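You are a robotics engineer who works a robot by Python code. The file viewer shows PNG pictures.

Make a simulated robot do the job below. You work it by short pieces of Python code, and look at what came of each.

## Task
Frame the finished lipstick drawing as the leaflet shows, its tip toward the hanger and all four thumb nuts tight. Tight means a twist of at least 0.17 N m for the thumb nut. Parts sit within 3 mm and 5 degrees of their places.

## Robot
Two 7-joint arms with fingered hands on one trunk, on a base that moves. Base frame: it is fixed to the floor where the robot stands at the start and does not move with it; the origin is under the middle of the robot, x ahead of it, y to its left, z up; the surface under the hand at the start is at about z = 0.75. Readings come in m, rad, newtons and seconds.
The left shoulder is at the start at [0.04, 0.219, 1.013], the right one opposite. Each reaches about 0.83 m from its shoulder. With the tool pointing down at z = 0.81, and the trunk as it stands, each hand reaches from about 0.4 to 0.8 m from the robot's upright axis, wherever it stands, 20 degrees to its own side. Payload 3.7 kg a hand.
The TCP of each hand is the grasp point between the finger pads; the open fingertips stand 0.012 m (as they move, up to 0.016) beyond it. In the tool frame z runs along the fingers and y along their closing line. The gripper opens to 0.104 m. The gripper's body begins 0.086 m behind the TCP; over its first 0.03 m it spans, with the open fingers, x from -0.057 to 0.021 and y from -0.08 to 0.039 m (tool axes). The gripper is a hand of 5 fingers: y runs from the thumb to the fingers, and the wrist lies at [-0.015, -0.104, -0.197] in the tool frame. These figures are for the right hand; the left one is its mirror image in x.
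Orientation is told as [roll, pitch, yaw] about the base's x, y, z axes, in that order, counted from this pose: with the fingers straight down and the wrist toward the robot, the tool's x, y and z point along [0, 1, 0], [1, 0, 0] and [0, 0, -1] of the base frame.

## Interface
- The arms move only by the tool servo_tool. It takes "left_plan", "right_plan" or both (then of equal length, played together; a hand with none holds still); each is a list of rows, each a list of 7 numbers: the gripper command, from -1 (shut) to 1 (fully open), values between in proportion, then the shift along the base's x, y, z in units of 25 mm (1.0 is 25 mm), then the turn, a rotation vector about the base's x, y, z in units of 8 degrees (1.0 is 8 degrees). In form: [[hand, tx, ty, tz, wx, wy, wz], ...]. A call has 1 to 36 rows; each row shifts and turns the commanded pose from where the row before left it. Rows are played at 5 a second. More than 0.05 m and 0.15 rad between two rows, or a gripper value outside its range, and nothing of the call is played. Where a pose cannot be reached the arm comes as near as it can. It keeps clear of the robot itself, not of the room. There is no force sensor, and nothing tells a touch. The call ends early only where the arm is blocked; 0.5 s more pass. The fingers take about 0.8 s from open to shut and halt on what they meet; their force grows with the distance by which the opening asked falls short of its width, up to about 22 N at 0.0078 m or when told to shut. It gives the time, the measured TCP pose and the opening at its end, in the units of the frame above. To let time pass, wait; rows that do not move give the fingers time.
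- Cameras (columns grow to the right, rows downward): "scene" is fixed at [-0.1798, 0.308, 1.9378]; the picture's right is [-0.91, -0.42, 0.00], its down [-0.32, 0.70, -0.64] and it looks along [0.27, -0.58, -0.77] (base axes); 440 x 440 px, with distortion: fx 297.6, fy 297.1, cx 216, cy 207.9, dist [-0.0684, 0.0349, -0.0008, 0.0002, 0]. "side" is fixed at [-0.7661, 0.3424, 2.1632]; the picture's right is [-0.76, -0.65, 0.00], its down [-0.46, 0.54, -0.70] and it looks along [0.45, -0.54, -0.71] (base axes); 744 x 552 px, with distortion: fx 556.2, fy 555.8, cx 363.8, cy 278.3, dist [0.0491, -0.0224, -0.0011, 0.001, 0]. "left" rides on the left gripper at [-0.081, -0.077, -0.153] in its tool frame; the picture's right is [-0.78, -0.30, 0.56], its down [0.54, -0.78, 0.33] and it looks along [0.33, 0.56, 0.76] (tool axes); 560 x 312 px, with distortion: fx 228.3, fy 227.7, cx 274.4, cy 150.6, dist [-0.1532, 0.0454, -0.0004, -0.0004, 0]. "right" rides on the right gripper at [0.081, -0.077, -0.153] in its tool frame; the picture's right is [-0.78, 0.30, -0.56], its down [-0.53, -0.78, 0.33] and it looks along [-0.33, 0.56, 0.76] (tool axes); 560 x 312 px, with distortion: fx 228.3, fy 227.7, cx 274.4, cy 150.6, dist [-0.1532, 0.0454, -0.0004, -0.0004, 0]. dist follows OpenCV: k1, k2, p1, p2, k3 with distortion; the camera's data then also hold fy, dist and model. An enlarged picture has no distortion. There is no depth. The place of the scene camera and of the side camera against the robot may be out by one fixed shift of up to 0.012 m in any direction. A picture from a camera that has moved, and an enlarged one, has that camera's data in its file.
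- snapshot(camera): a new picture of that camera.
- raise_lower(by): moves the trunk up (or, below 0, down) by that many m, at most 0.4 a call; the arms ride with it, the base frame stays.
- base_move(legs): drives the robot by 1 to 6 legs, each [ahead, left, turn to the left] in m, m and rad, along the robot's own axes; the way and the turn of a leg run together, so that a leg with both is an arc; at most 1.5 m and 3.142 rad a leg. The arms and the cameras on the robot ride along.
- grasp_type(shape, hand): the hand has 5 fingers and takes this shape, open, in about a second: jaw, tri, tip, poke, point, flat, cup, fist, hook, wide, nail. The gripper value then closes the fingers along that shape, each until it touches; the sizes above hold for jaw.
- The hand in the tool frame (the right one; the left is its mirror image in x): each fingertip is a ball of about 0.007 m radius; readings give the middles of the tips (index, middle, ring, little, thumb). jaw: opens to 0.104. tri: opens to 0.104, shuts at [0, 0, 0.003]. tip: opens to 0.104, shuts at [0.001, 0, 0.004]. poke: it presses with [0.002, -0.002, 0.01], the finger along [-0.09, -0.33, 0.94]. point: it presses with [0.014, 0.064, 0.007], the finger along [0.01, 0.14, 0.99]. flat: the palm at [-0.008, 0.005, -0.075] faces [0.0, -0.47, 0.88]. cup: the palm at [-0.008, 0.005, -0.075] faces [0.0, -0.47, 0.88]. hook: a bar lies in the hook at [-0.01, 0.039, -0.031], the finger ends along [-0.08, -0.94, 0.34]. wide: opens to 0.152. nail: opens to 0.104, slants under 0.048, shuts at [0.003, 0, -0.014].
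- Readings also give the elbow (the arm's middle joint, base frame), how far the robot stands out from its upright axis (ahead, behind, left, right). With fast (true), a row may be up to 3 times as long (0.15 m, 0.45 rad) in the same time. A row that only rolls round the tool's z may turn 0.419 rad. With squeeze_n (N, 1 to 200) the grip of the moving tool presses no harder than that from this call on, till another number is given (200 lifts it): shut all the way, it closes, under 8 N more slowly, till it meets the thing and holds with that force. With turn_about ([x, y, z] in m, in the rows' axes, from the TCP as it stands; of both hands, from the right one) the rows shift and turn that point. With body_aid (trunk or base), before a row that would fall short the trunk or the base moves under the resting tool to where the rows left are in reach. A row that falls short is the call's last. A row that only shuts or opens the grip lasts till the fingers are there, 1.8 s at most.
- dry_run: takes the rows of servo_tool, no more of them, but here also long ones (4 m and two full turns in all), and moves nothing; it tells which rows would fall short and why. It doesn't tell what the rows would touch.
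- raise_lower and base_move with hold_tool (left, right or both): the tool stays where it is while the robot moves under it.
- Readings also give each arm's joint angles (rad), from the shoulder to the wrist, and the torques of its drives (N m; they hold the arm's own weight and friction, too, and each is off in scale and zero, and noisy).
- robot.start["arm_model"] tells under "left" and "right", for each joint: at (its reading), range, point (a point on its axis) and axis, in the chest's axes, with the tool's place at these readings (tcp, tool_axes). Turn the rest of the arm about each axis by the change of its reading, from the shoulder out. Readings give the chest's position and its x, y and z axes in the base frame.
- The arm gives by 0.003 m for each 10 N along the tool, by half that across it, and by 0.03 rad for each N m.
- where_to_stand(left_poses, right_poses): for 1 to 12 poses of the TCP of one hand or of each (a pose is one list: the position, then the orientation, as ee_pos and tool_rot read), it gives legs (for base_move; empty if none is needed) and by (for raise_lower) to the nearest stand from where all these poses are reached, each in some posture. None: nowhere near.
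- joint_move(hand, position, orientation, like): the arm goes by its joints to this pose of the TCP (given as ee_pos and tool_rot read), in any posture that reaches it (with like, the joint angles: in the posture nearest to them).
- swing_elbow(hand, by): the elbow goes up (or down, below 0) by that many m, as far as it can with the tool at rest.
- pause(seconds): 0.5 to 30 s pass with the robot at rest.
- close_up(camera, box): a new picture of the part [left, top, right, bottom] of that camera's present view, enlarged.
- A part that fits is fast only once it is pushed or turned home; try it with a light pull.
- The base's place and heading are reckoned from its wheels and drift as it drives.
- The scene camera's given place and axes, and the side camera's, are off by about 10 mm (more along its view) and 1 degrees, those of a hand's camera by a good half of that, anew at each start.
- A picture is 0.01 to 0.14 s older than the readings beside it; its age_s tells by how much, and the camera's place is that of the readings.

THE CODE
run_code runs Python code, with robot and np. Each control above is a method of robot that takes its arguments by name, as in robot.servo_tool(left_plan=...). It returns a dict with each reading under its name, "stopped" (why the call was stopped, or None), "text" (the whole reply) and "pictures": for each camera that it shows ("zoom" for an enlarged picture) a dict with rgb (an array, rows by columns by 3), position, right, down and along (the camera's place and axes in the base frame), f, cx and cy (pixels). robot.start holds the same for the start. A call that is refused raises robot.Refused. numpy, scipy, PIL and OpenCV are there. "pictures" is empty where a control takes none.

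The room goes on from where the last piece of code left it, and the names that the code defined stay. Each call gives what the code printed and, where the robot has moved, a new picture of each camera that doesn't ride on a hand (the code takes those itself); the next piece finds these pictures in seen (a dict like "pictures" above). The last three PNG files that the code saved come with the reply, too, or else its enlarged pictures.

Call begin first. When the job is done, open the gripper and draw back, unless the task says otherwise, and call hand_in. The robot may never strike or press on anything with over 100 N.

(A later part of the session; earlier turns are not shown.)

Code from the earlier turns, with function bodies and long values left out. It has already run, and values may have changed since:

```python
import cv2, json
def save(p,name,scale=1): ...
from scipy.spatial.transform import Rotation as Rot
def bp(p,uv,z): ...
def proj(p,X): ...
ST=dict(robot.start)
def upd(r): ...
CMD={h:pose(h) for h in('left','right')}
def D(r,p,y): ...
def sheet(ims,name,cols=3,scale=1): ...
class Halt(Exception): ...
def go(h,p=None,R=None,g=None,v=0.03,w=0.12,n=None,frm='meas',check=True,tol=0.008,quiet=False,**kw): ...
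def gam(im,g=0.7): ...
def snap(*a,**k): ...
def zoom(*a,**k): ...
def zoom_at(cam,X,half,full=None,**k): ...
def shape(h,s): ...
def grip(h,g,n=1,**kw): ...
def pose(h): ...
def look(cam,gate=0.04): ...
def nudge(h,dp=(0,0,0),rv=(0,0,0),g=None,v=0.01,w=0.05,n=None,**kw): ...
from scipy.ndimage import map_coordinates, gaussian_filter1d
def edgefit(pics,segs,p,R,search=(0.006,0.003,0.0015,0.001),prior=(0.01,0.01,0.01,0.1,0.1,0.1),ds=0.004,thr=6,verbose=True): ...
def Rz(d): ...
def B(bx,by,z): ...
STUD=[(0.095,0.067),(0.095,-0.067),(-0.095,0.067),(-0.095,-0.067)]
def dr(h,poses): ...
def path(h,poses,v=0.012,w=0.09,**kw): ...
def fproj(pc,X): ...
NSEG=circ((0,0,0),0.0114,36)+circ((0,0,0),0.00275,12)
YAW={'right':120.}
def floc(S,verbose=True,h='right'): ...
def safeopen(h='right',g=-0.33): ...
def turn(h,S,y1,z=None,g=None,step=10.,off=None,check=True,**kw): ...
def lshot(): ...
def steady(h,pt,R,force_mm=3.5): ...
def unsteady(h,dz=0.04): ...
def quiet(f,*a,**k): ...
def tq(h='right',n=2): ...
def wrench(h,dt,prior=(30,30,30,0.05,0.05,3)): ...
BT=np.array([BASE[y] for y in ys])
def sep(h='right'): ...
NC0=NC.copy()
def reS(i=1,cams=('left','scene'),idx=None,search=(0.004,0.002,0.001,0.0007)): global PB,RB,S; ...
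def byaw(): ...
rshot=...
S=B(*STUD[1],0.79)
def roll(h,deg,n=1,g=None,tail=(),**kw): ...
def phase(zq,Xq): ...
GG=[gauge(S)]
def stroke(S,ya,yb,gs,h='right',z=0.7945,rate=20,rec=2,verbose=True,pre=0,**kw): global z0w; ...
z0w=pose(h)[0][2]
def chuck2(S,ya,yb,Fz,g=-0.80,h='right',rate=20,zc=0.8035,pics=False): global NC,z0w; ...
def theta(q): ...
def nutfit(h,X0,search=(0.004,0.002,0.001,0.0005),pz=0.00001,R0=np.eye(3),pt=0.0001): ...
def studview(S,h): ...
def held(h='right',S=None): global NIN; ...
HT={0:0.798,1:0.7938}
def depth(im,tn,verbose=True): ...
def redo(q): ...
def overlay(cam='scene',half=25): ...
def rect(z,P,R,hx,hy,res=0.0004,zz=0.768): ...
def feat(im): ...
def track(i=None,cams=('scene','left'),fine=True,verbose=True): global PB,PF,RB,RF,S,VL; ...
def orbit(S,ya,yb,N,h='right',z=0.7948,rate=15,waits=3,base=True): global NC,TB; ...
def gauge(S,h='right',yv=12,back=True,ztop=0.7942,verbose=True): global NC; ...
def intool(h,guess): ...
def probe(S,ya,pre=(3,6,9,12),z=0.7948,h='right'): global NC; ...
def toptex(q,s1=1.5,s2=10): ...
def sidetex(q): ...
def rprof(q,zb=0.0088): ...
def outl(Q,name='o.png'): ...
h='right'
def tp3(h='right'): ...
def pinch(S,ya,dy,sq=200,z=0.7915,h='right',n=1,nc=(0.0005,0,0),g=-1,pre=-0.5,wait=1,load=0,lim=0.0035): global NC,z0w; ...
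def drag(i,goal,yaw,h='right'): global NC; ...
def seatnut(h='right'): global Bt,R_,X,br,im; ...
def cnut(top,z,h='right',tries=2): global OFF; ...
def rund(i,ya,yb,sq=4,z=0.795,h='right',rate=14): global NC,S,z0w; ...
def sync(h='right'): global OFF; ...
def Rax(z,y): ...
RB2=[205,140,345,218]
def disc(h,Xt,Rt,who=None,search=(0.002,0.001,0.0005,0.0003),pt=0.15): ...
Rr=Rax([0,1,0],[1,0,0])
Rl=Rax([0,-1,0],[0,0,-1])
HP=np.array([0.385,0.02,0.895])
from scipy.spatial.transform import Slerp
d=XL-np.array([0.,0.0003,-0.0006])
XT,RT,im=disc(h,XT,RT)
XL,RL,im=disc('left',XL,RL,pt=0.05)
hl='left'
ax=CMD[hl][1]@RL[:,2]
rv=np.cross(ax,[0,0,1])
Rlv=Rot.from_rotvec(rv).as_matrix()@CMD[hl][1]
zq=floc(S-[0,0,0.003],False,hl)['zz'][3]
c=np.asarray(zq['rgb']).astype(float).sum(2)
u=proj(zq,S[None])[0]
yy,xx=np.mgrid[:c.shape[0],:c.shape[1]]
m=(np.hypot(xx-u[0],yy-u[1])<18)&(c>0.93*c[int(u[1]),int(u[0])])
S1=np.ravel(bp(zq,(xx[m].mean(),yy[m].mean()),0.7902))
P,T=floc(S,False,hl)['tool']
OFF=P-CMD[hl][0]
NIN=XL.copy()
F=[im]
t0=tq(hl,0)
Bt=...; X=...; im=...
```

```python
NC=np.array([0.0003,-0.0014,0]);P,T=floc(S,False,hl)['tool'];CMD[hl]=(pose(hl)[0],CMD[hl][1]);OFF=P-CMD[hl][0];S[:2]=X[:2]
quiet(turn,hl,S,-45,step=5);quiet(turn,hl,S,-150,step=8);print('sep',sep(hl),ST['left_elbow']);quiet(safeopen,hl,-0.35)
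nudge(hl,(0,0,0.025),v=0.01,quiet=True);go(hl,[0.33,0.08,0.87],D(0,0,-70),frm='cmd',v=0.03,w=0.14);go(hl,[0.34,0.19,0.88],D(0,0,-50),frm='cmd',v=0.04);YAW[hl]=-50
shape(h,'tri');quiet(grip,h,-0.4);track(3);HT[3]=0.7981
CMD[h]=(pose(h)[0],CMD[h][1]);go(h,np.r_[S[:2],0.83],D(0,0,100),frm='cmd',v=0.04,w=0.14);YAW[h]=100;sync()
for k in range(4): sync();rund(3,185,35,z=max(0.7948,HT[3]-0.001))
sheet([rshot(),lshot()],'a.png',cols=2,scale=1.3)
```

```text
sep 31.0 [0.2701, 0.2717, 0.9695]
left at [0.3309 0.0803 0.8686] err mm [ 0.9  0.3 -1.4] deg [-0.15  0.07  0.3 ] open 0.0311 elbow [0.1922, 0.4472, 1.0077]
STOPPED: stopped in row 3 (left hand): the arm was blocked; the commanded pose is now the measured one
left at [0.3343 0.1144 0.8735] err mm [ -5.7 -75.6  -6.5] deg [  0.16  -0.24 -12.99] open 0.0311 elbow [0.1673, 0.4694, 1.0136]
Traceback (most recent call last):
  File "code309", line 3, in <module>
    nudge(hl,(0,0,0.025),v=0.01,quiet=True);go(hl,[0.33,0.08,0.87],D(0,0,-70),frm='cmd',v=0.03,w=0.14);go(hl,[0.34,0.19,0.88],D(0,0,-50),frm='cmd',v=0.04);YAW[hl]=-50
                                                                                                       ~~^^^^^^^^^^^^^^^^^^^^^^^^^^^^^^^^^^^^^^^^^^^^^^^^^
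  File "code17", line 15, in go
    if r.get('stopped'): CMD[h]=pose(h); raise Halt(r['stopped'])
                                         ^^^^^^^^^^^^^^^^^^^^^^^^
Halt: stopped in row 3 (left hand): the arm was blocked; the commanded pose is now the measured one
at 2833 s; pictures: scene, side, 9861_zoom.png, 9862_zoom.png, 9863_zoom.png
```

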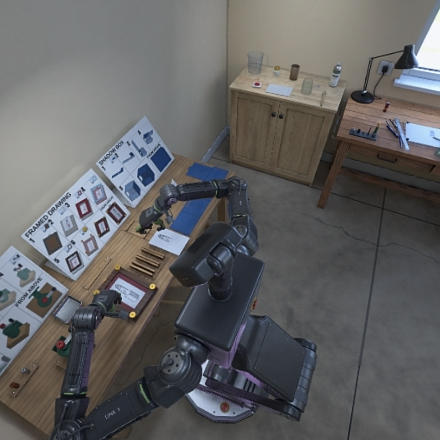

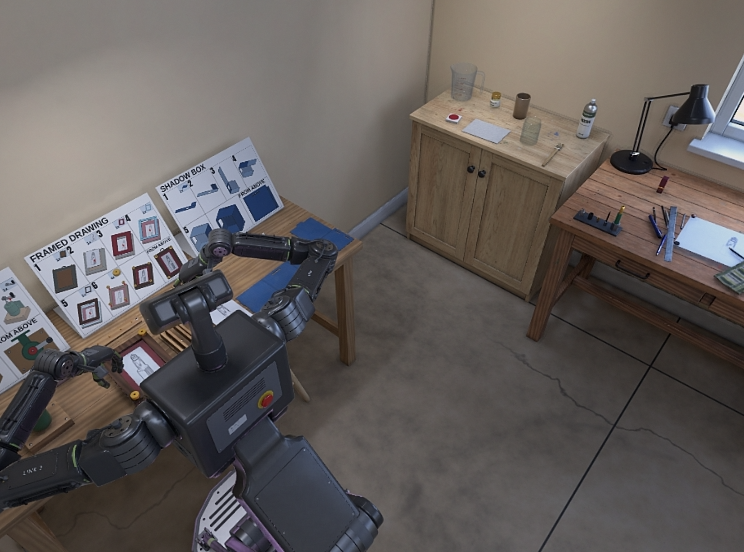

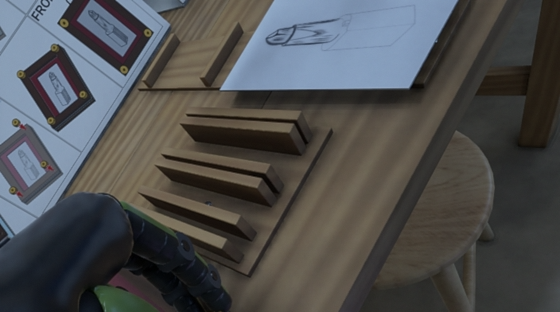

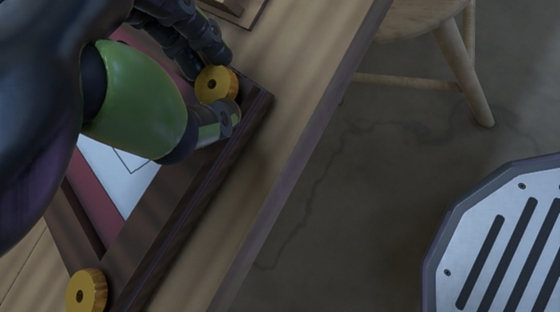

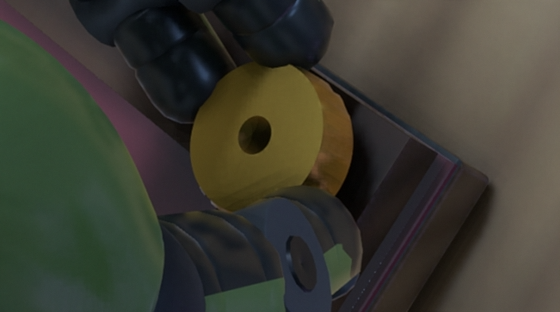

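```python
print(ST['left_joint torques'],ST['robot x, y, heading'],ST['stands out'])
upd(robot.swing_elbow(hand='left',by=-0.15));print(ST['left_elbow'],ST['stands out']);CMD[hl]=pose(hl)
go(hl,[0.34,0.15,0.88],D(0,0,-55),frm='cmd',v=0.02)
if ST['left_elbow'][1]<0.43: go(hl,[0.35,0.19,0.885],D(0,0,-50),frm='cmd',v=0.02)
YAW[hl]=-50;v=look('left');sheet([snap('left')],'a.png',cols=1,scale=1.5)
```

```text
[12.24, 6.58, 5.35, 1.64, 0.03, 0.63, 0.22] [-0.0585, 0.0034, 0.004] [0.498, 0.39, 0.537, 0.578]
STOPPED: stopped (left hand): the arm was blocked; the commanded pose is now the measured one
[0.1654, 0.4684, 1.012] [0.498, 0.391, 0.536, 0.578]
STOPPED: stopped in row 2 (left hand): the arm was blocked; the commanded pose is now the measured one
left at [0.3398 0.107  0.8791] err mm [ -0.2 -43.   -0.9] deg [-0.05 -0.03 -7.08] open 0.0311 elbow [0.1741, 0.4595, 1.0121]
Traceback (most recent call last):
  File "code310", line 3, in <module>
    go(hl,[0.34,0.15,0.88],D(0,0,-55),frm='cmd',v=0.02)
    ~~^^^^^^^^^^^^^^^^^^^^^^^^^^^^^^^^^^^^^^^^^^^^^^^^^
  File "code17", line 15, in go
    if r.get('stopped'): CMD[h]=pose(h); raise Halt(r['stopped'])
                                         ^^^^^^^^^^^^^^^^^^^^^^^^
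Halt: stopped in row 2 (left hand): the arm was blocked; the commanded pose is now the measured one
at 2835 s; pictures: scene, side
```

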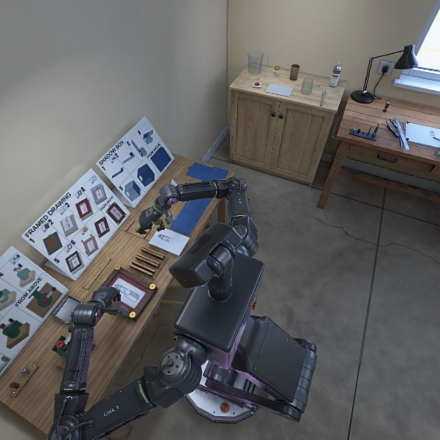

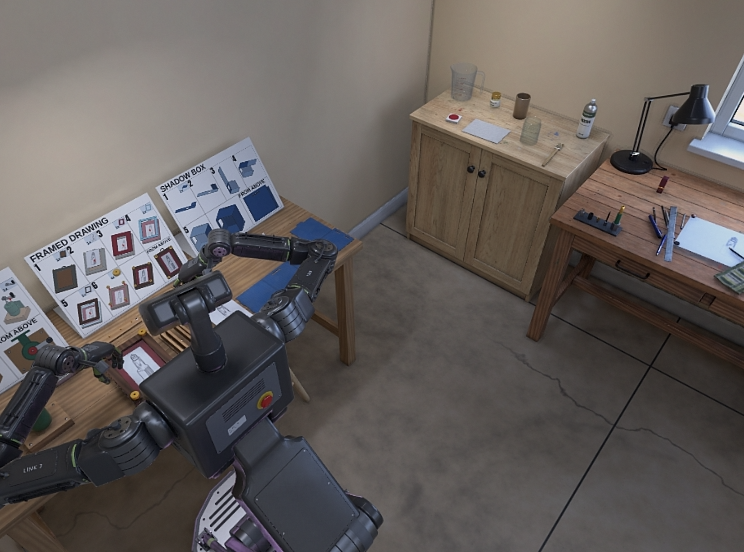

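```python
CMD[hl]=pose(hl)
go(hl,[0.37,0.06,0.885],D(0,0,-62),frm='cmd',v=0.012);print(ST['stands out'])
go(hl,[0.43,0.0,0.89],D(0,0,-55),frm='cmd',v=0.02);print(ST['stands out'],ST['left_joint torques'])
sheet([snap('right'),gam(zoom('scene',[0,280,160,440])['rgb'],0.7)],'a.png',cols=2,scale=1.3)
```

```text
left at [0.3703 0.0577 0.884 ] err mm [ 0.3 -2.3 -1. ] deg [ 0.   -0.13 -0.08] open 0.0311 elbow [0.2167, 0.4168, 1.0063]
[0.498, 0.391, 0.488, 0.577]
left at [ 0.4311 -0.0011  0.8894] err mm [ 1.1 -1.1 -0.6] deg [ 0.35 -0.1  -0.09] open 0.0311 elbow [0.2628, 0.3448, 1.0117]
[0.557, 0.391, 0.417, 0.577] [15.64, 1.11, 5.96, 2.57, -0.23, 0.8, 0.29]
at 2838 s; pictures: scene, side, a.png
```

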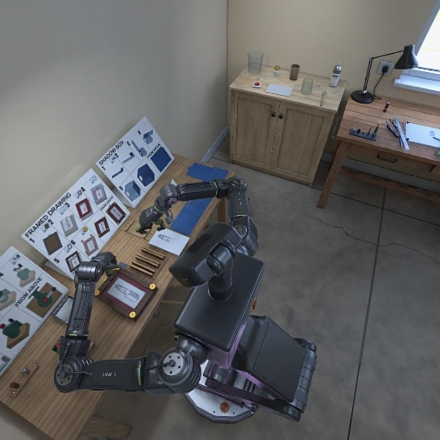

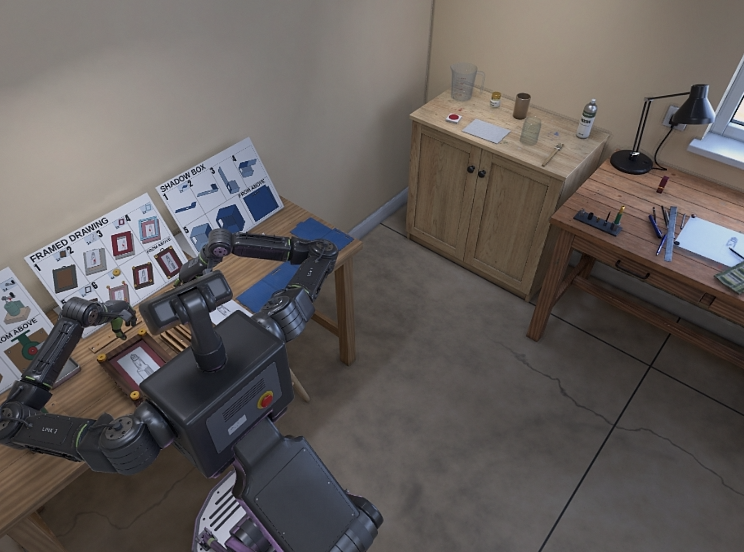

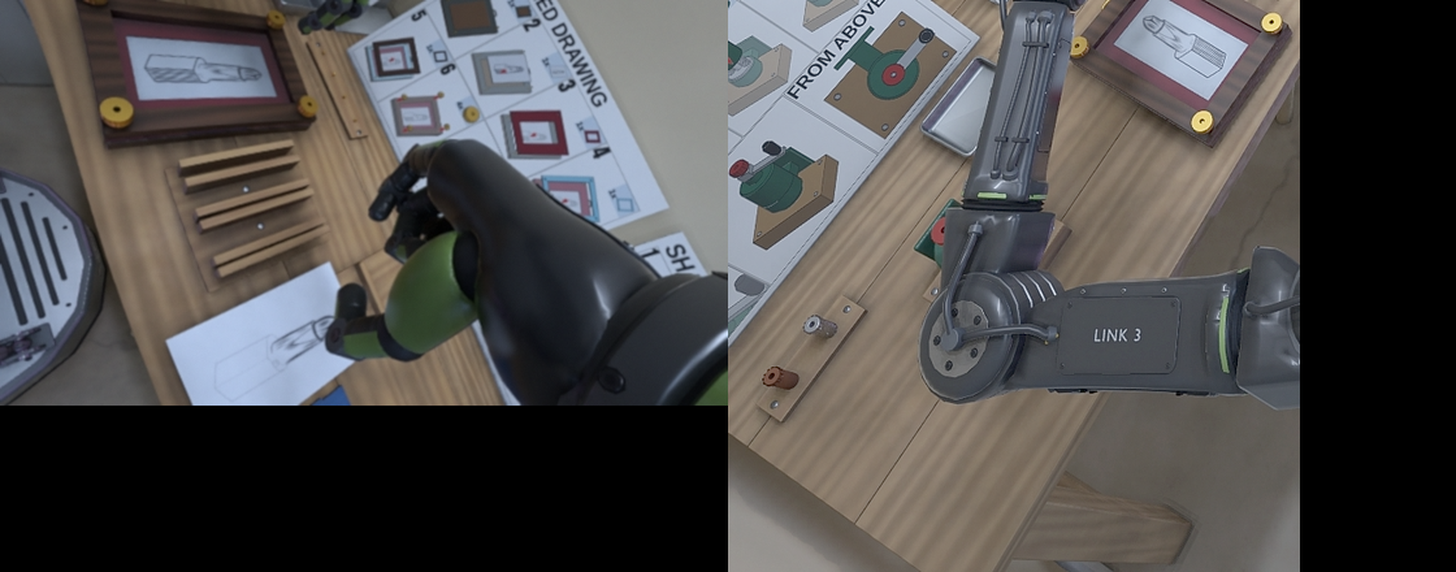

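```python
def lgo(p,R,seg=0.035):
    p0,R0=pose('left')[0],CMD['left'][1];CMD['left']=(p0,R0);p=np.array(p,float);n=int(max(1,np.ceil(np.linalg.norm(p-p0)/seg),np.ceil(np.linalg.norm(Rot.from_matrix(R@R0.T).as_rotvec())/0.3)));sl=Slerp([0,1],Rot.from_matrix([R0,R]))
    for i in range(1,n+1):
        if ST['left_elbow'][1]>0.38 and ST['left_elbow'][2]>0.90:
            r=upd(robot.swing_elbow(hand='left',by=max(-0.08,0.875-ST['left_elbow'][2])))
            if r.get('stopped'): raise Halt(r['stopped'])
        if ST['stands out'][2]>0.505 and (p-p0)[1]>0: raise Halt('elbow too far out %s'%ST['left_elbow'])
        go('left',p0+(p-p0)*i/n,sl(i/n).as_matrix(),frm='cmd',v=0.03,w=0.14,quiet=True)
    print('left at',pose('left')[0],'elbow',ST['left_elbow'],ST['stands out'])
r=upd(robot.swing_elbow(hand='left',by=-0.12));print(ST['left_elbow'],ST['stands out'])
if not r.get('stopped'):
    lgo([0.37,0.17,0.89],D(0,0,-50));YAW[hl]=-50
    shape(h,'tri');quiet(grip,h,-0.4);track(3);HT[3]=0.7981
    CMD[h]=(pose(h)[0],CMD[h][1]);go(h,np.r_[S[:2],0.83],D(0,0,100),frm='cmd',v=0.04,w=0.14);YAW[h]=100;sync()
    for k in range(4): sync();rund(3,185,35,z=max(0.7948,HT[3]-0.001))
    sheet([rshot(),lshot()],'a.png',cols=2,scale=1.3)
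```

```text
[0.2357, 0.2586, 0.8981] [0.557, 0.39, 0.322, 0.578]
left at [0.3699 0.1721 0.8904] elbow [0.1584, 0.3993, 0.884] [0.497, 0.391, 0.474, 0.576]
  track scene 0.88 frame [0.3887 0.0219] -3.78 moved [-0.4 -0.1] fine-coarse [ 1.2 -0.2]
right at [ 0.2879 -0.0384  0.8289] err mm [-0.1  1.2 -1.1] deg [-0.35 -0.   -0.62] open 0.0321 elbow [0.2031, -0.3936, 0.9419]
err [-0.2 -0.1 -0. ] grip 30.7/-0.2 end 30.7/-0.2 board [0.3891 0.0211] -3.25 HT 0.7978
err [ 1.3 -1.1  0. ] grip 31.4/-0.2 end 31.4/0.3 board [0.3898 0.0204] -2.89 HT 0.7975
err [ 0.  -0.3  0.5] grip 32.5/-0.2 end 33.9/0.5 board [0.3895 0.0205] -2.89 HT 0.7972
err [ 0.9 -0.8  2.1] grip 31.7/-0.1 end 31.7/0.4 board [0.3896 0.0205] -2.91 HT 0.7969
at 2888 s; pictures: scene, side, a.png
```

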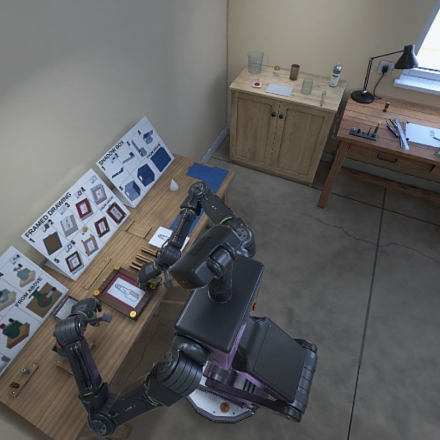

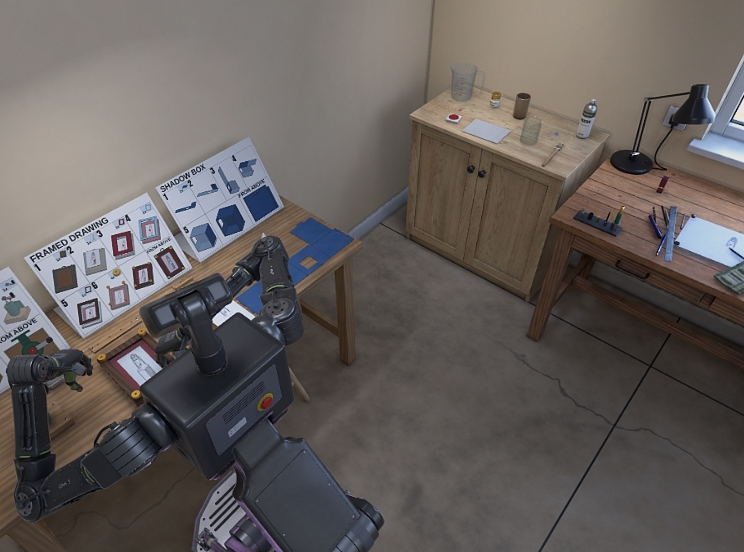

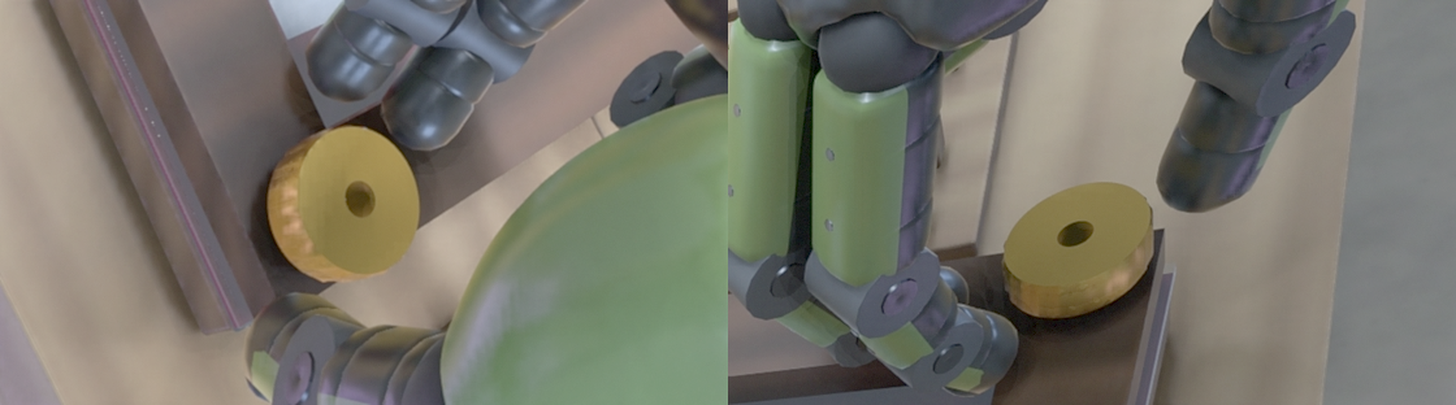

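```python
for k in range(3): sync();rund(3,185,35,z=max(0.7946,HT[3]-0.001))
sync();GR4=[gauge(S,yv=36,ztop=0.7952)]
for k in range(3):
    if np.isfinite(GR4[-1]['d']): HT[3]=0.7901+GR4[-1]['d']/1000
    sync();rund(3,185,35,z=0.7945);sync();GR4.append(gauge(S,yv=36,ztop=0.7945))
    if GR4[-1]['d']<4.3: break
sheet([q['im'] for q in GR4]+[gam(GR4[-1]['zq']['rgb'],0.8)],'a.png',cols=5)
```

```text
err [ 0.5 -0.2  0.5] grip 32.0/-0.3 end 24.4/0.1 board [0.3896 0.0205] -2.92 HT 0.7966
err [ 1.1 -0.9  1.7] grip 32.7/0.1 end 32.3/0.9 board [0.3897 0.0201] -2.68 HT 0.7963
err [ 0.3  0.  -0. ] grip 31.9/0.2 end 26.5/-0.3 board [0.3901 0.0196] -2.43 HT 0.7960
  depth 4.755 (floc 4.752) phase 0.9 (amp 0.080) nut-S [ 0.5 -0.7]
err [-0.9  0.1 -0.4] grip 30.3/0.4 end 23.7/0.4 board [0.3901 0.0191] -2.28 HT 0.7946
  depth 4.485 (floc 4.465) phase 17.0 (amp 0.112) nut-S [0.5 1.9]
err [ 0.6  0.9 -0.2] grip 33.2/-0.2 end 24.3/0.4 board [0.3899 0.019 ] -2.29 HT 0.7943
  depth 4.241 (floc 4.241) phase 12.8 (amp 0.112) nut-S [-0.4 -0.4]
at 2949 s; pictures: scene, side
```

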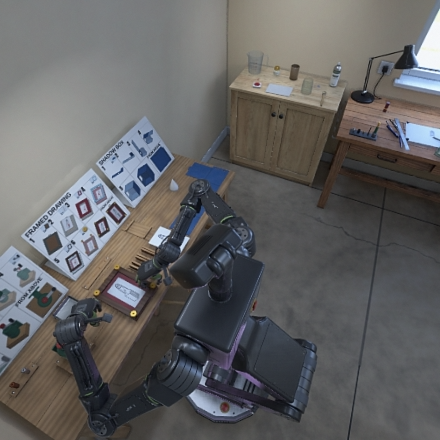

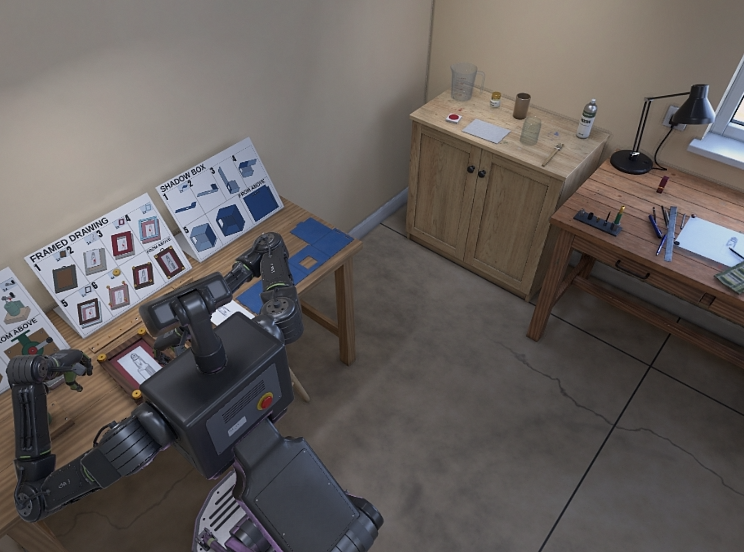

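```python
def kphase(h,top=0.7942):
    w=floc(np.r_[S[:2],top-0.004],False,h);zq=w['zz'][3]
    Xq,_=edgefit([zq],NSEG,np.r_[S[:2],top],np.eye(3),search=(0.003,0.002,0.001,0.0005,0.0004),prior=(0.003,0.003,0.00001,0.0001,0.0001,0.0001),ds=0.001,thr=3,verbose=False)
    o=np.array(zq['position']);a0=np.degrees(np.arctan2(*(o-Xq)[[1,0]]));A=np.arange(a0-60,a0+40,0.5);Rr=np.arange(10.2,13.4,0.05)/1000
    G=np.stack(np.broadcast_arrays(Xq[0]+Rr[:,None]*np.cos(np.radians(A))[None],Xq[1]+Rr[:,None]*np.sin(np.radians(A))[None],Xq[2]-0.0088+0*Rr[:,None]),-1)
    uv=fproj(zq,G).astype(np.float32);c=cv2.remap(np.asarray(zq['rgb']).astype(np.float32),uv[...,0],uv[...,1],cv2.INTER_LINEAR)
    L=np.log(c[...,0]+c[...,1]+10);L=L-cv2.GaussianBlur(L,(0,0),sigmaX=18,sigmaY=0.1);ok=(c[:10,:,1]>1.35*c[:10,:,2]).mean(0)>0.7;ok=cv2.erode(ok[None].astype(np.uint8),np.ones((1,21),np.uint8))[0];wt=gaussian_filter1d(ok.astype(float),5)*np.hanning(len(A))**0.3
    z=(L*wt*np.exp(-20j*np.radians(A))).sum(1)/(wt.sum()+1e-6);z[:20]=0;j=np.abs(np.convolve(z,np.ones(7)/7,'same')).argmax();zz=z[max(0,j-3):j+4].mean()
    return (-np.degrees(np.angle(zz))/20)%18,abs(zz),cv2.resize(np.clip(c*2.4,0,255).astype(np.uint8),None,fx=2,fy=0.8),Xq
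def windtest(i,ya,n,dy=-6,sq=5,z=0.7942,h='right',base=True,verbose=True):
    global NC,z0w,BT
    NC=NC0.copy();sync(h);quiet(turn,h,S,ya-dy,step=22,fast=True,g=-0.4);go(h,np.r_[S[:2],z]-OFF-CMD[h][1]@NC,CMD[h][1],frm='cmd',v=0.015,quiet=True);BT=[]
    if base:
        for k in range(n+1): roll(h,dy,1);BT.append(ST[h+'_joint torques'])
        BT=np.array(BT);kk=np.arange(n+1);BT=np.stack([np.polyval(np.polyfit(kk,BT[:,j],3),kk) for j in range(7)],1);roll(h,-dy*(n+1),int(np.ceil(abs(dy)*(n+1)/22)))
    cnut(0.7942,z,h,3);roll(h,dy,1);z0w=pose(h)[0][2];p,a,st,Xq=kphase(h);ST_=[st];tot=0;print('open ph %.1f (%.3f)'%(p,a))
    quiet(grip,h,-0.52,squeeze_n=sq);quiet(grip,h,-1,n=1)
    for k in range(n+1):
        if k: roll(h,dy,1)
        p1,a,st,Xq=kphase(h);d=(p1-p-(dy/2 if k else 0)+9)%18-9+(dy/2 if k else 0);tot+=d;p=p1;ST_.append(st);w=wrench(h,np.array(ST[h+'_joint torques'])-BT[k])[0] if base else np.zeros(6);t=np.array(tp3(h))
        print('%4d nut %5.1f sum %6.1f (%.3f) sep %.1f x %s ez %.1f F %s T %.2f'%(k*dy,d,tot,a,sep(h),t[:,0],(pose(h)[0][2]-z0w)*1000,w[:3].round(1),w[5]))
        if pose(h)[0][2]-z0w>0.003 or sep(h)<19: break
    quiet(safeopen,h,-0.4);p1,a,st,Xq=kphase(h);ST_.append(st);print('released: ph change %.1f (mod 18) (%.3f)'%((p1-p)%18,a));sheet(ST_,'k.png',cols=3)
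windtest(3,170,20);sync();GR4.append(gauge(S,yv=36))
```

```text
open ph 2.0 (0.032)
   0 nut  -2.7 sum   -2.7 (0.027) sep 29.4 x [10.1 -8.6 -0.9] ez 1.6 F [ 0.9 -1.1 -8.8] T 0.04
  -6 nut  -5.7 sum   -8.5 (0.039) sep 24.7 x [ 9.3 -9.2 -1.1] ez 1.2 F [ 1.1 -1.2 -7.3] T 0.05
 -12 nut   5.7 sum   -2.8 (0.048) sep 24.1 x [10.  -9.3 -0.3] ez 1.2 F [-1.8 -2.  -5.8] T 0.03
 -18 nut -11.8 sum  -14.6 (0.027) sep 22.9 x [10.7 -9.6 -1.6] ez 1.4 F [-0.8 -2.  -6.7] T 0.04
 -24 nut  -6.8 sum  -21.4 (0.029) sep 22.9 x [ 10.7 -10.6  -1.6] ez 1.5 F [-2.  -2.7 -7.7] T -0.02
 -30 nut  -2.2 sum  -23.6 (0.025) sep 24.1 x [ 11.  -10.6  -1.6] ez 1.5 F [-2.1 -2.1 -8.1] T -0.01
 -36 nut -11.5 sum  -35.1 (0.029) sep 23.0 x [ 11.9 -10.1  -1.6] ez 2.2 F [-2.9 -3.6 -8.6] T 0.00
 -42 nut -11.7 sum  -46.8 (0.065) sep 23.0 x [11.9 -8.1 -1.6] ez 2.0 F [-2.1 -2.5 -7.2] T 0.11
 -48 nut   2.2 sum  -44.5 (0.055) sep 24.1 x [ 9.6 -9.1 -1.5] ez 2.0 F [-4.1 -2.9 -7.6] T -0.10
 -54 nut  -1.8 sum  -46.4 (0.028) sep 24.1 x [  9.6 -10.   -3.5] ez 1.6 F [-8.1 -0.8 -6.5] T -0.07
 -60 nut -10.8 sum  -57.1 (0.037) sep 24.1 x [  9.6 -10.   -3.5] ez 1.7 F [-8.1 -0.3 -7.6] T -0.05
 -66 nut  -3.6 sum  -60.7 (0.019) sep 16.0 x [10.  -8.3 -2.2] ez 0.8 F [-3.6 -4.  -4.9] T -0.08
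released: ph change 17.5 (mod 18) (0.038)
  depth nan (floc nan) phase 0.5 (amp 0.036) nut-S [-0.8 -2. ]
at 2985 s; pictures: scene, side, k.png
```

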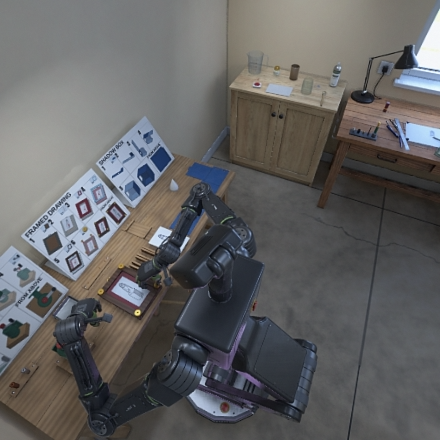

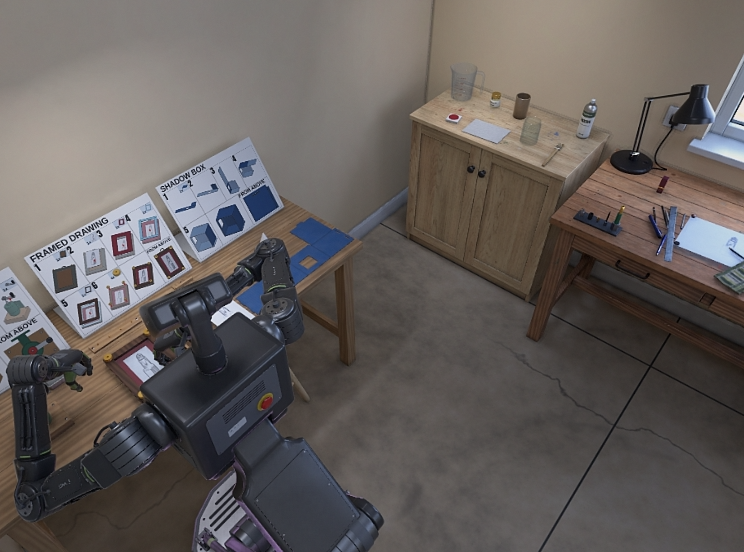

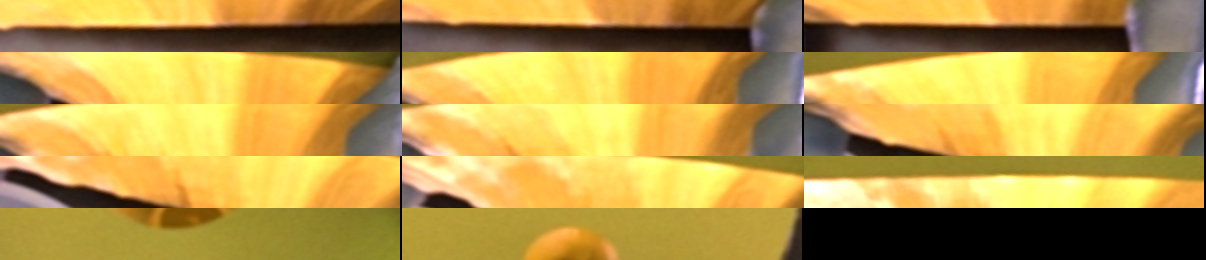

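```python
track(3);track(3);sheet([overlay('scene'),overlay('left'),gam(GR4[-1]['zq']['rgb'],0.7)],'a.png',cols=3,scale=1.1)
```

```text
track scene 0.81 frame [0.3763 0.0083] -2.68 moved [-13.6 -10.7] fine-coarse [ 0.9 -0.2]
  track scene 0.80 frame [0.3761 0.0084] -2.68 moved [-0.2  0.1] fine-coarse [ 0.6 -0.3]
pnp inl 221 / 263 corr [-2.   0.4 -0.9 -0.9 -1.7 -1. ] sd [0.2  0.28 0.37 0.38 0.63 0.57]
 tool by vision [0.3687 0.1726 0.89  ] [  0.15  -0.03 -50.07]  read [0.3702 0.1724 0.8906]
at 2985 s; pictures: a.png
```

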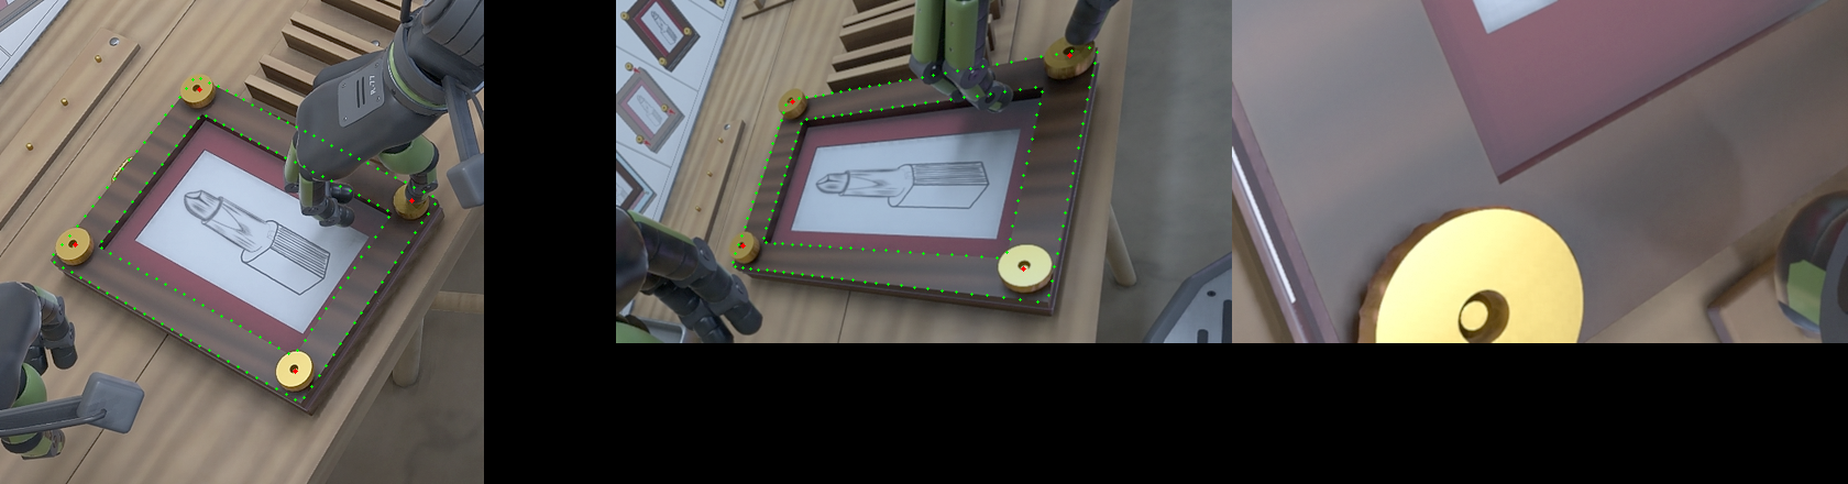

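```python
sync();nudge(h,(0,0,0.02),quiet=True,v=0.03);track(1);go(h,np.r_[S[:2],0.83]-OFF,D(0,0,12),frm='cmd',v=0.05,w=0.14,quiet=True);YAW[h]=12
shape(hl,'poke');pt=B(-0.04,0.066,0.78);lgo(np.r_[pt[:2],0.84],D(0,0,-50));steady(hl,pt,D(0,0,-50),force_mm=6);track(1);sync()
GG.append(gauge(S));S[:2]=GG[-1]['X'][:2]
def long(i,ya,yb,sq,z=0.7936,h='right',rate=21,nr=2,g=-1,base=True,wait=1,nc=None,pic=True):
    global NC,z0w,TB
    NC=NC0.copy() if nc is None else np.array(nc,float);sync(h);n=int(np.ceil(abs(yb-ya)/rate))
    quiet(turn,h,S,ya,step=22,fast=True,g=-0.4);go(h,np.r_[S[:2],0.797]-OFF-CMD[h][1]@NC,CMD[h][1],frm='cmd',v=0.015,quiet=True)
    if base:
        quiet(turn,h,S,yb,step=rate,fast=True,check=False);TB=tq(h,2);quiet(turn,h,S,ya,step=22,fast=True)
    cnut(0.7942,0.7965,h,3);z0w=pose(h)[0][2]-0.7965;zz=lambda:pose(h)[0][2]-z0w
    quiet(grip,h,-0.5,squeeze_n=sq);nudge(h,(0,0,z-0.7965),v=0.006,quiet=True,tol=0.02)
    quiet(grip,h,g,n=wait);print('sq',sq,'grip sep %.1f z %.4f'%(sep(h),zz()));im=None
    if zz()<0.798:
        quiet(turn,h,S,yb,step=rate,fast=True,check=False);t=ST['time_s']
        for k in range(nr+1):
            if k: upd(robot.pause(seconds=0.5))
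            w=wrench(h,np.array(ST[h+'_joint torques'])-TB)[0];print('   +%.1f z %.4f'%(ST['time_s']-t,zz()),tp3(h),'F',w[:3].round(1),'T %.2f'%w[5])
        im=rshot() if pic and h=='right' else None
    if zz()>0.798: nudge(h,(0,0,zz()-CMD[h][0][2]-OFF[2]+0.002),v=0.01,quiet=True,tol=0.03)
    quiet(grip,h,-0.4);w=wrench(h,tq(h,1)-TB)[0];print('   open F',w[:3].round(1),'T %.2f'%w[5]);nudge(h,(0,0,0.006),v=0.01,quiet=True,tol=0.02);return im
F=[]
for sq in (5,8):
    F.append(long(1,138,-28,sq));track(1);sync();GG.append(gauge(S));S[:2]=GG[-1]['X'][:2]
sheet([f for f in F if f is not None],'a.png');outl(GG[-4:])
```

```text
track scene 0.87 frame [0.376  0.0084] -2.68 moved [-0.1  0. ] fine-coarse [ 0.7 -0.4]
left at [0.3381 0.0739 0.8393] elbow [0.1632, 0.3482, 0.8459] [0.59, 0.394, 0.419, 0.436]
 steady tip [0.3389 0.0733 0.7869] shoulder 10.64 -> 7.12 elbow [0.1313, 0.3563, 0.8274]
  track left 0.65 frame [0.3745 0.0086] -2.63 moved [-1.5  0.2] fine-coarse [0.5 0.5]
  depth 4.105 (floc 4.114) phase 17.5 (amp 0.028) nut-S [0.5 0.5]
sq 5 grip sep 18.5 z 0.7974
   +0.0 z 0.8069 [[9.5, 2.5, 2.9], [-8.5, 18.3, 5.6], [-1.8, -3.2, 1.2]] F [ -2.3  -2.2 -19.9] T 0.14
   +0.5 z 0.8071 [[8.0, 1.6, 3.0], [-9.3, 9.9, 1.8], [-2.8, -2.7, 1.9]] F [  2.6   4.3 -21.9] T 0.05
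   +1.0 z 0.8064 [[8.0, 1.6, 3.0], [-9.2, 11.1, 2.1], [-1.5, -2.5, 1.0]] F [  5.2   3.8 -21.3] T 0.05
   open F [0.1 0.1 0.4] T 0.00
  track scene 0.71 frame [0.3844 0.0035] -3.43 moved [ 9.9 -5.2] fine-coarse [1.  0.2]
  depth 3.868 (floc 3.862) phase 12.6 (amp 0.017) nut-S [0.5 0.8]
sq 8 grip sep 28.6 z 0.7966
   +0.0 z 0.8040 [[9.1, -0.5, 3.7], [-9.5, -0.7, 1.5], [0.1, 0.2, -1.0]] F [  7.6  11.2 -21. ] T -0.02
   +0.5 z 0.8048 [[9.1, -0.5, 3.7], [-10.0, -1.0, 0.6], [-0.2, 1.6, -0.4]] F [  9.3  13.2 -24.7] T -0.04
   +1.2 z 0.8048 [[8.6, -0.5, 3.6], [-10.4, -0.2, 2.3], [-0.2, 1.6, -0.4]] F [  7.9   9.9 -22.2] T 0.03
   open F [ 0.3  0.1 -0.1] T -0.04
  track scene 0.71 frame [0.3842 0.0032] -3.37 moved [-0.1 -0.2] fine-coarse [0.7 0.1]
  depth 3.934 (floc 3.927) phase 13.1 (amp 0.020) nut-S [0.5 0.9]
at 3045 s; pictures: scene, side, a.png, o.png
```

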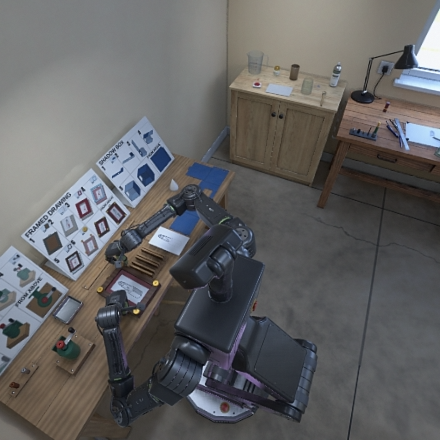

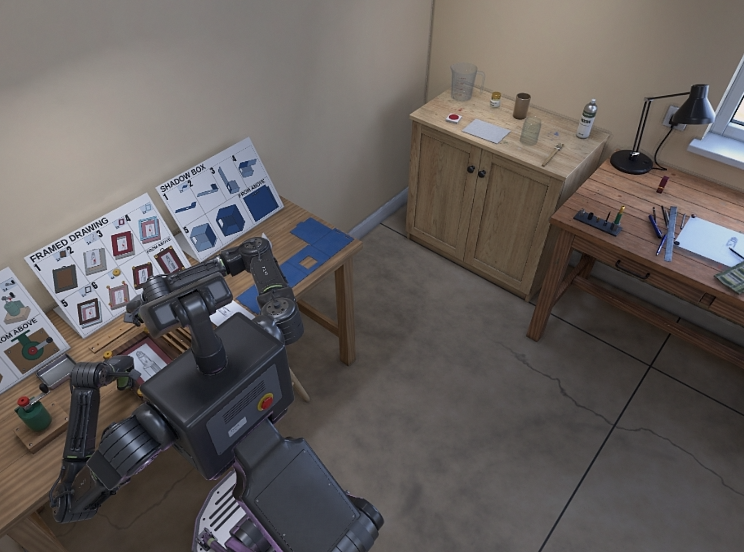

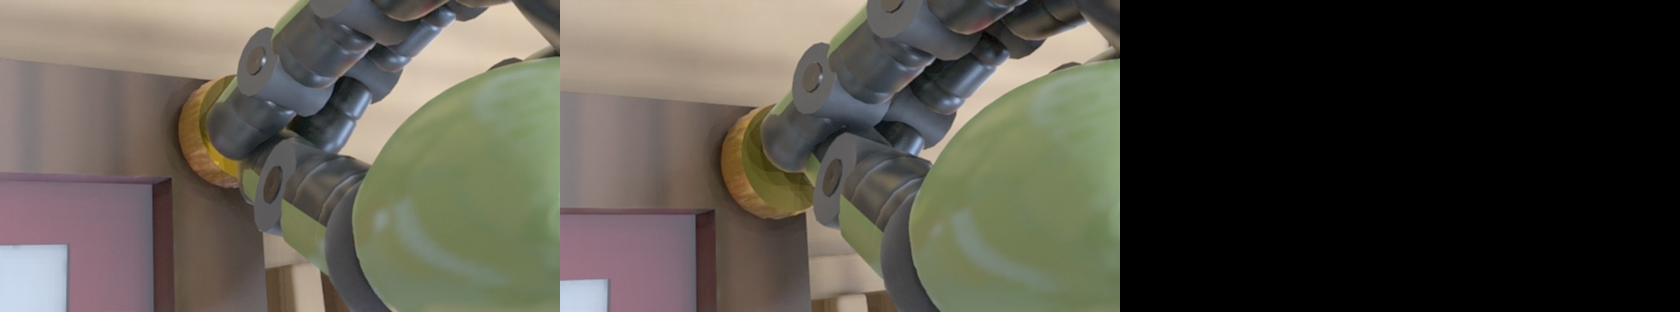

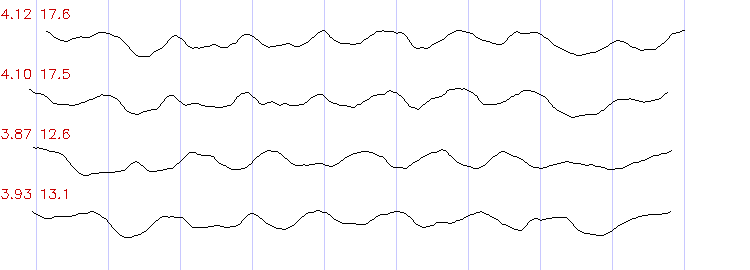

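```python
def nlong(i,ya,yb,sq,z=0.7772,h='right',rate=21,nr=1,g=-1,base=True,wait=1,nc=(0.0025,-0.0005,0),go_=-0.3,pre=-0.5):
    global NC,z0w,TB
    NC=np.array(nc,float);sync(h);quiet(grip,h,go_)
    quiet(turn,h,S,ya,step=22,fast=True);go(h,np.r_[S[:2],0.782]-OFF-CMD[h][1]@NC,CMD[h][1],frm='cmd',v=0.015,quiet=True)
    if base:
        quiet(turn,h,S,yb,step=rate,fast=True,check=False);TB=tq(h,2);quiet(turn,h,S,ya,step=22,fast=True)
    cnut(0.7940,0.780,h,3);z0w=pose(h)[0][2]-0.780;zz=lambda:pose(h)[0][2]-z0w
    nudge(h,(0,0,z-0.780),v=0.006,quiet=True,tol=0.02);quiet(grip,h,pre,squeeze_n=sq)
    quiet(grip,h,g,n=wait);print('sq',sq,'grip sep %.1f z %.4f'%(sep(h),zz()),tp3(h)[::2]);F=[gam(zoom('right',RB2)['rgb'],0.6)]
    if zz()<z+0.004 and yb!=ya:
        quiet(turn,h,S,yb,step=rate,fast=True,check=False);t=ST['time_s']
        for k in range(nr+1):
            if k: upd(robot.pause(seconds=0.5))
            w=wrench(h,np.array(ST[h+'_joint torques'])-TB)[0];print('   +%.1f z %.4f'%(ST['time_s']-t,zz()),tp3(h)[::2],'F',w[:3].round(1),'T %.2f'%w[5])
        F.append(gam(zoom('right',RB2)['rgb'],0.6))
    if zz()>z+0.004: nudge(h,(0,0,zz()-z+0.002),v=0.01,quiet=True,tol=0.03)
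    quiet(grip,h,go_,n=2);w=wrench(h,tq(h,1)-TB)[0];print('   open F',w[:3].round(1),'T %.2f'%w[5]);nudge(h,(0,0,0.812-OFF[2]-CMD[h][0][2]),v=0.015,quiet=True,tol=0.02);return F
track(1);sync();nudge(h,(0,0,0.012),quiet=True,v=0.02);shape(h,'nail');F=[]
for sq in (6,):
    F+=nlong(1,125,-25,sq);track(1);sync();GG.append(gauge(S));S[:2]=GG[-1]['X'][:2]
sheet(F,'a.png',cols=2,scale=1.3);outl(GG[-4:])
```

```text
track scene 0.70 frame [0.3845 0.0031] -3.42 moved [ 0.3 -0.1] fine-coarse [1.1 0.3]
sq 6 grip sep 33.7 z 0.7800 [[3.4, 14.9, -10.9], [3.0, -18.8, -14.5]]
   +0.0 z 0.7783 [[3.9, 3.9, -14.8], [2.7, -9.6, -16.8]] F [ -9.5 -21.6   2.8] T -0.67
   +0.7 z 0.7841 [[3.9, 3.9, -14.8], [4.3, -7.2, -15.7]] F [-10.9  -4.4  -9.2] T 0.11
   open F [ 1.3 -0.7 -2.5] T 0.02
  track left 0.69 frame [0.362  0.0143] -9.02 moved [-22.5  11.2] fine-coarse [ 1.9 -0.2]
  depth 3.841 (floc 3.844) phase 2.9 (amp 0.031) nut-S [0.7 1.1]
at 3073 s; pictures: scene, side, a.png, o.png
```

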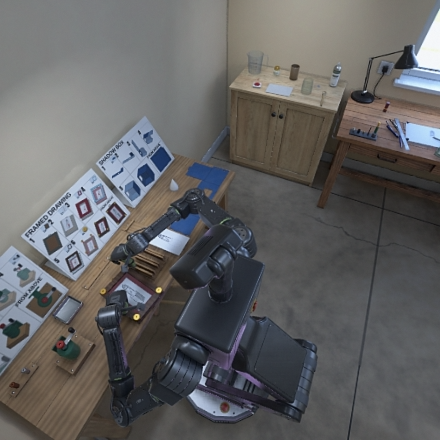

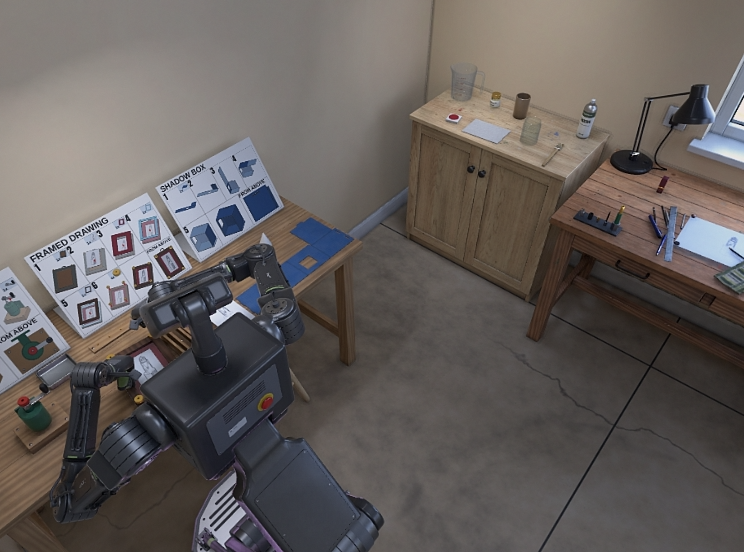

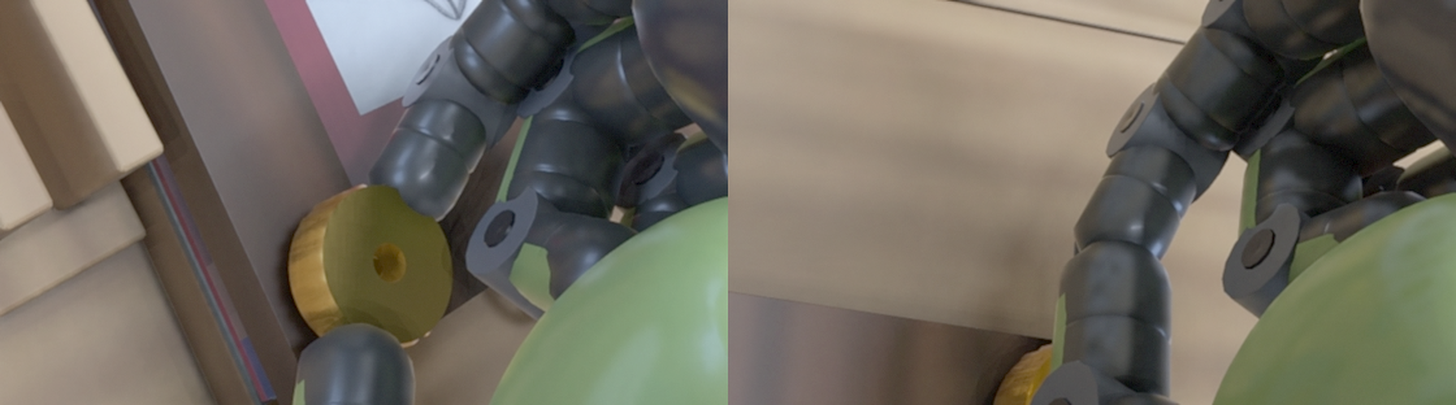

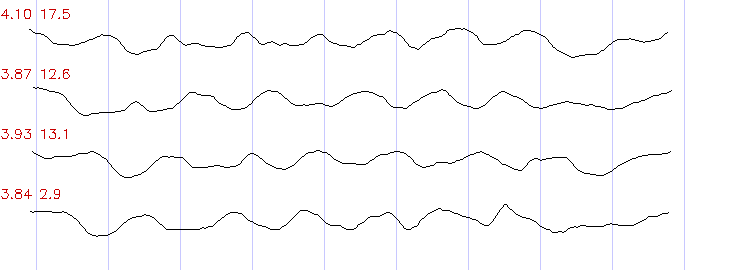

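```python
unsteady(hl,0.06);lgo([0.35,0.185,0.885],D(0,0,-50))
sync();nudge(h,(0,0,0.012),quiet=True,v=0.02);shape(h,'tri');quiet(grip,h,-0.4)
def goto(i,yaw,z=0.822,h='right'):
    track(i,verbose=False);sync(h)
    if CMD[h][0][2]+OFF[2]<z-0.002: nudge(h,(0,0,z-OFF[2]-CMD[h][0][2]),v=0.02,quiet=True)
    n=int(np.ceil(abs(yaw-YAW[h])/70))+1;p0=CMD[h][0];p1=np.r_[S[:2],z]-OFF;y0=YAW[h]
    quiet(path,h,[(p0+(p1-p0)*k/n,D(0,0,y0+(yaw-y0)*k/n)) for k in range(1,n+1)],v=0.04,w=0.14);YAW[h]=yaw;sync(h)
def drag(i,goal,yaw,h='right',top=0.7942):
    global NC
    NC=NC0.copy();goto(i,yaw);quiet(grip,h,-0.4);go(h,np.r_[S[:2],0.799]-OFF,CMD[h][1],frm='cmd',v=0.015,quiet=True);cnut(top,0.799,h);nudge(h,(0,0,-0.0045),quiet=True)
    quiet(grip,h,-0.52,squeeze_n=3);quiet(grip,h,-1);s=sep(h);d=np.r_[(goal[:2]-S[:2]),0];nudge(h,d*(1+0.002/np.linalg.norm(d)),v=0.004,quiet=True);print('sep %.1f %.1f'%(s,sep(h)));quiet(safeopen,h,-0.4);nudge(h,(0,0,0.02),v=0.015,quiet=True);track(i)
TGT=lambda i:np.array([0.383,0.022])+(Rz(-3.5)@np.r_[STUD[i],0])[:2]
drag(0,TGT(0),45);drag(3,TGT(3),40)
save({'rgb':overlay('scene')},'a.png',1.5)
```

```text
left at [0.3507 0.1861 0.8839] elbow [0.138, 0.4125, 0.8784] [0.569, 0.394, 0.49, 0.443]
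sep 34.0 36.9
  track scene 0.90 frame [0.3754 0.0232] -6.09 moved [13.3  9.1] fine-coarse [ 1.  -0.4]
sep 32.9 35.8
  track scene 0.90 frame [0.3796 0.0229] -4.86 moved [ 4.  -0.2] fine-coarse [ 1.2 -0.4]
at 3103 s; pictures: scene, side, a.png
```

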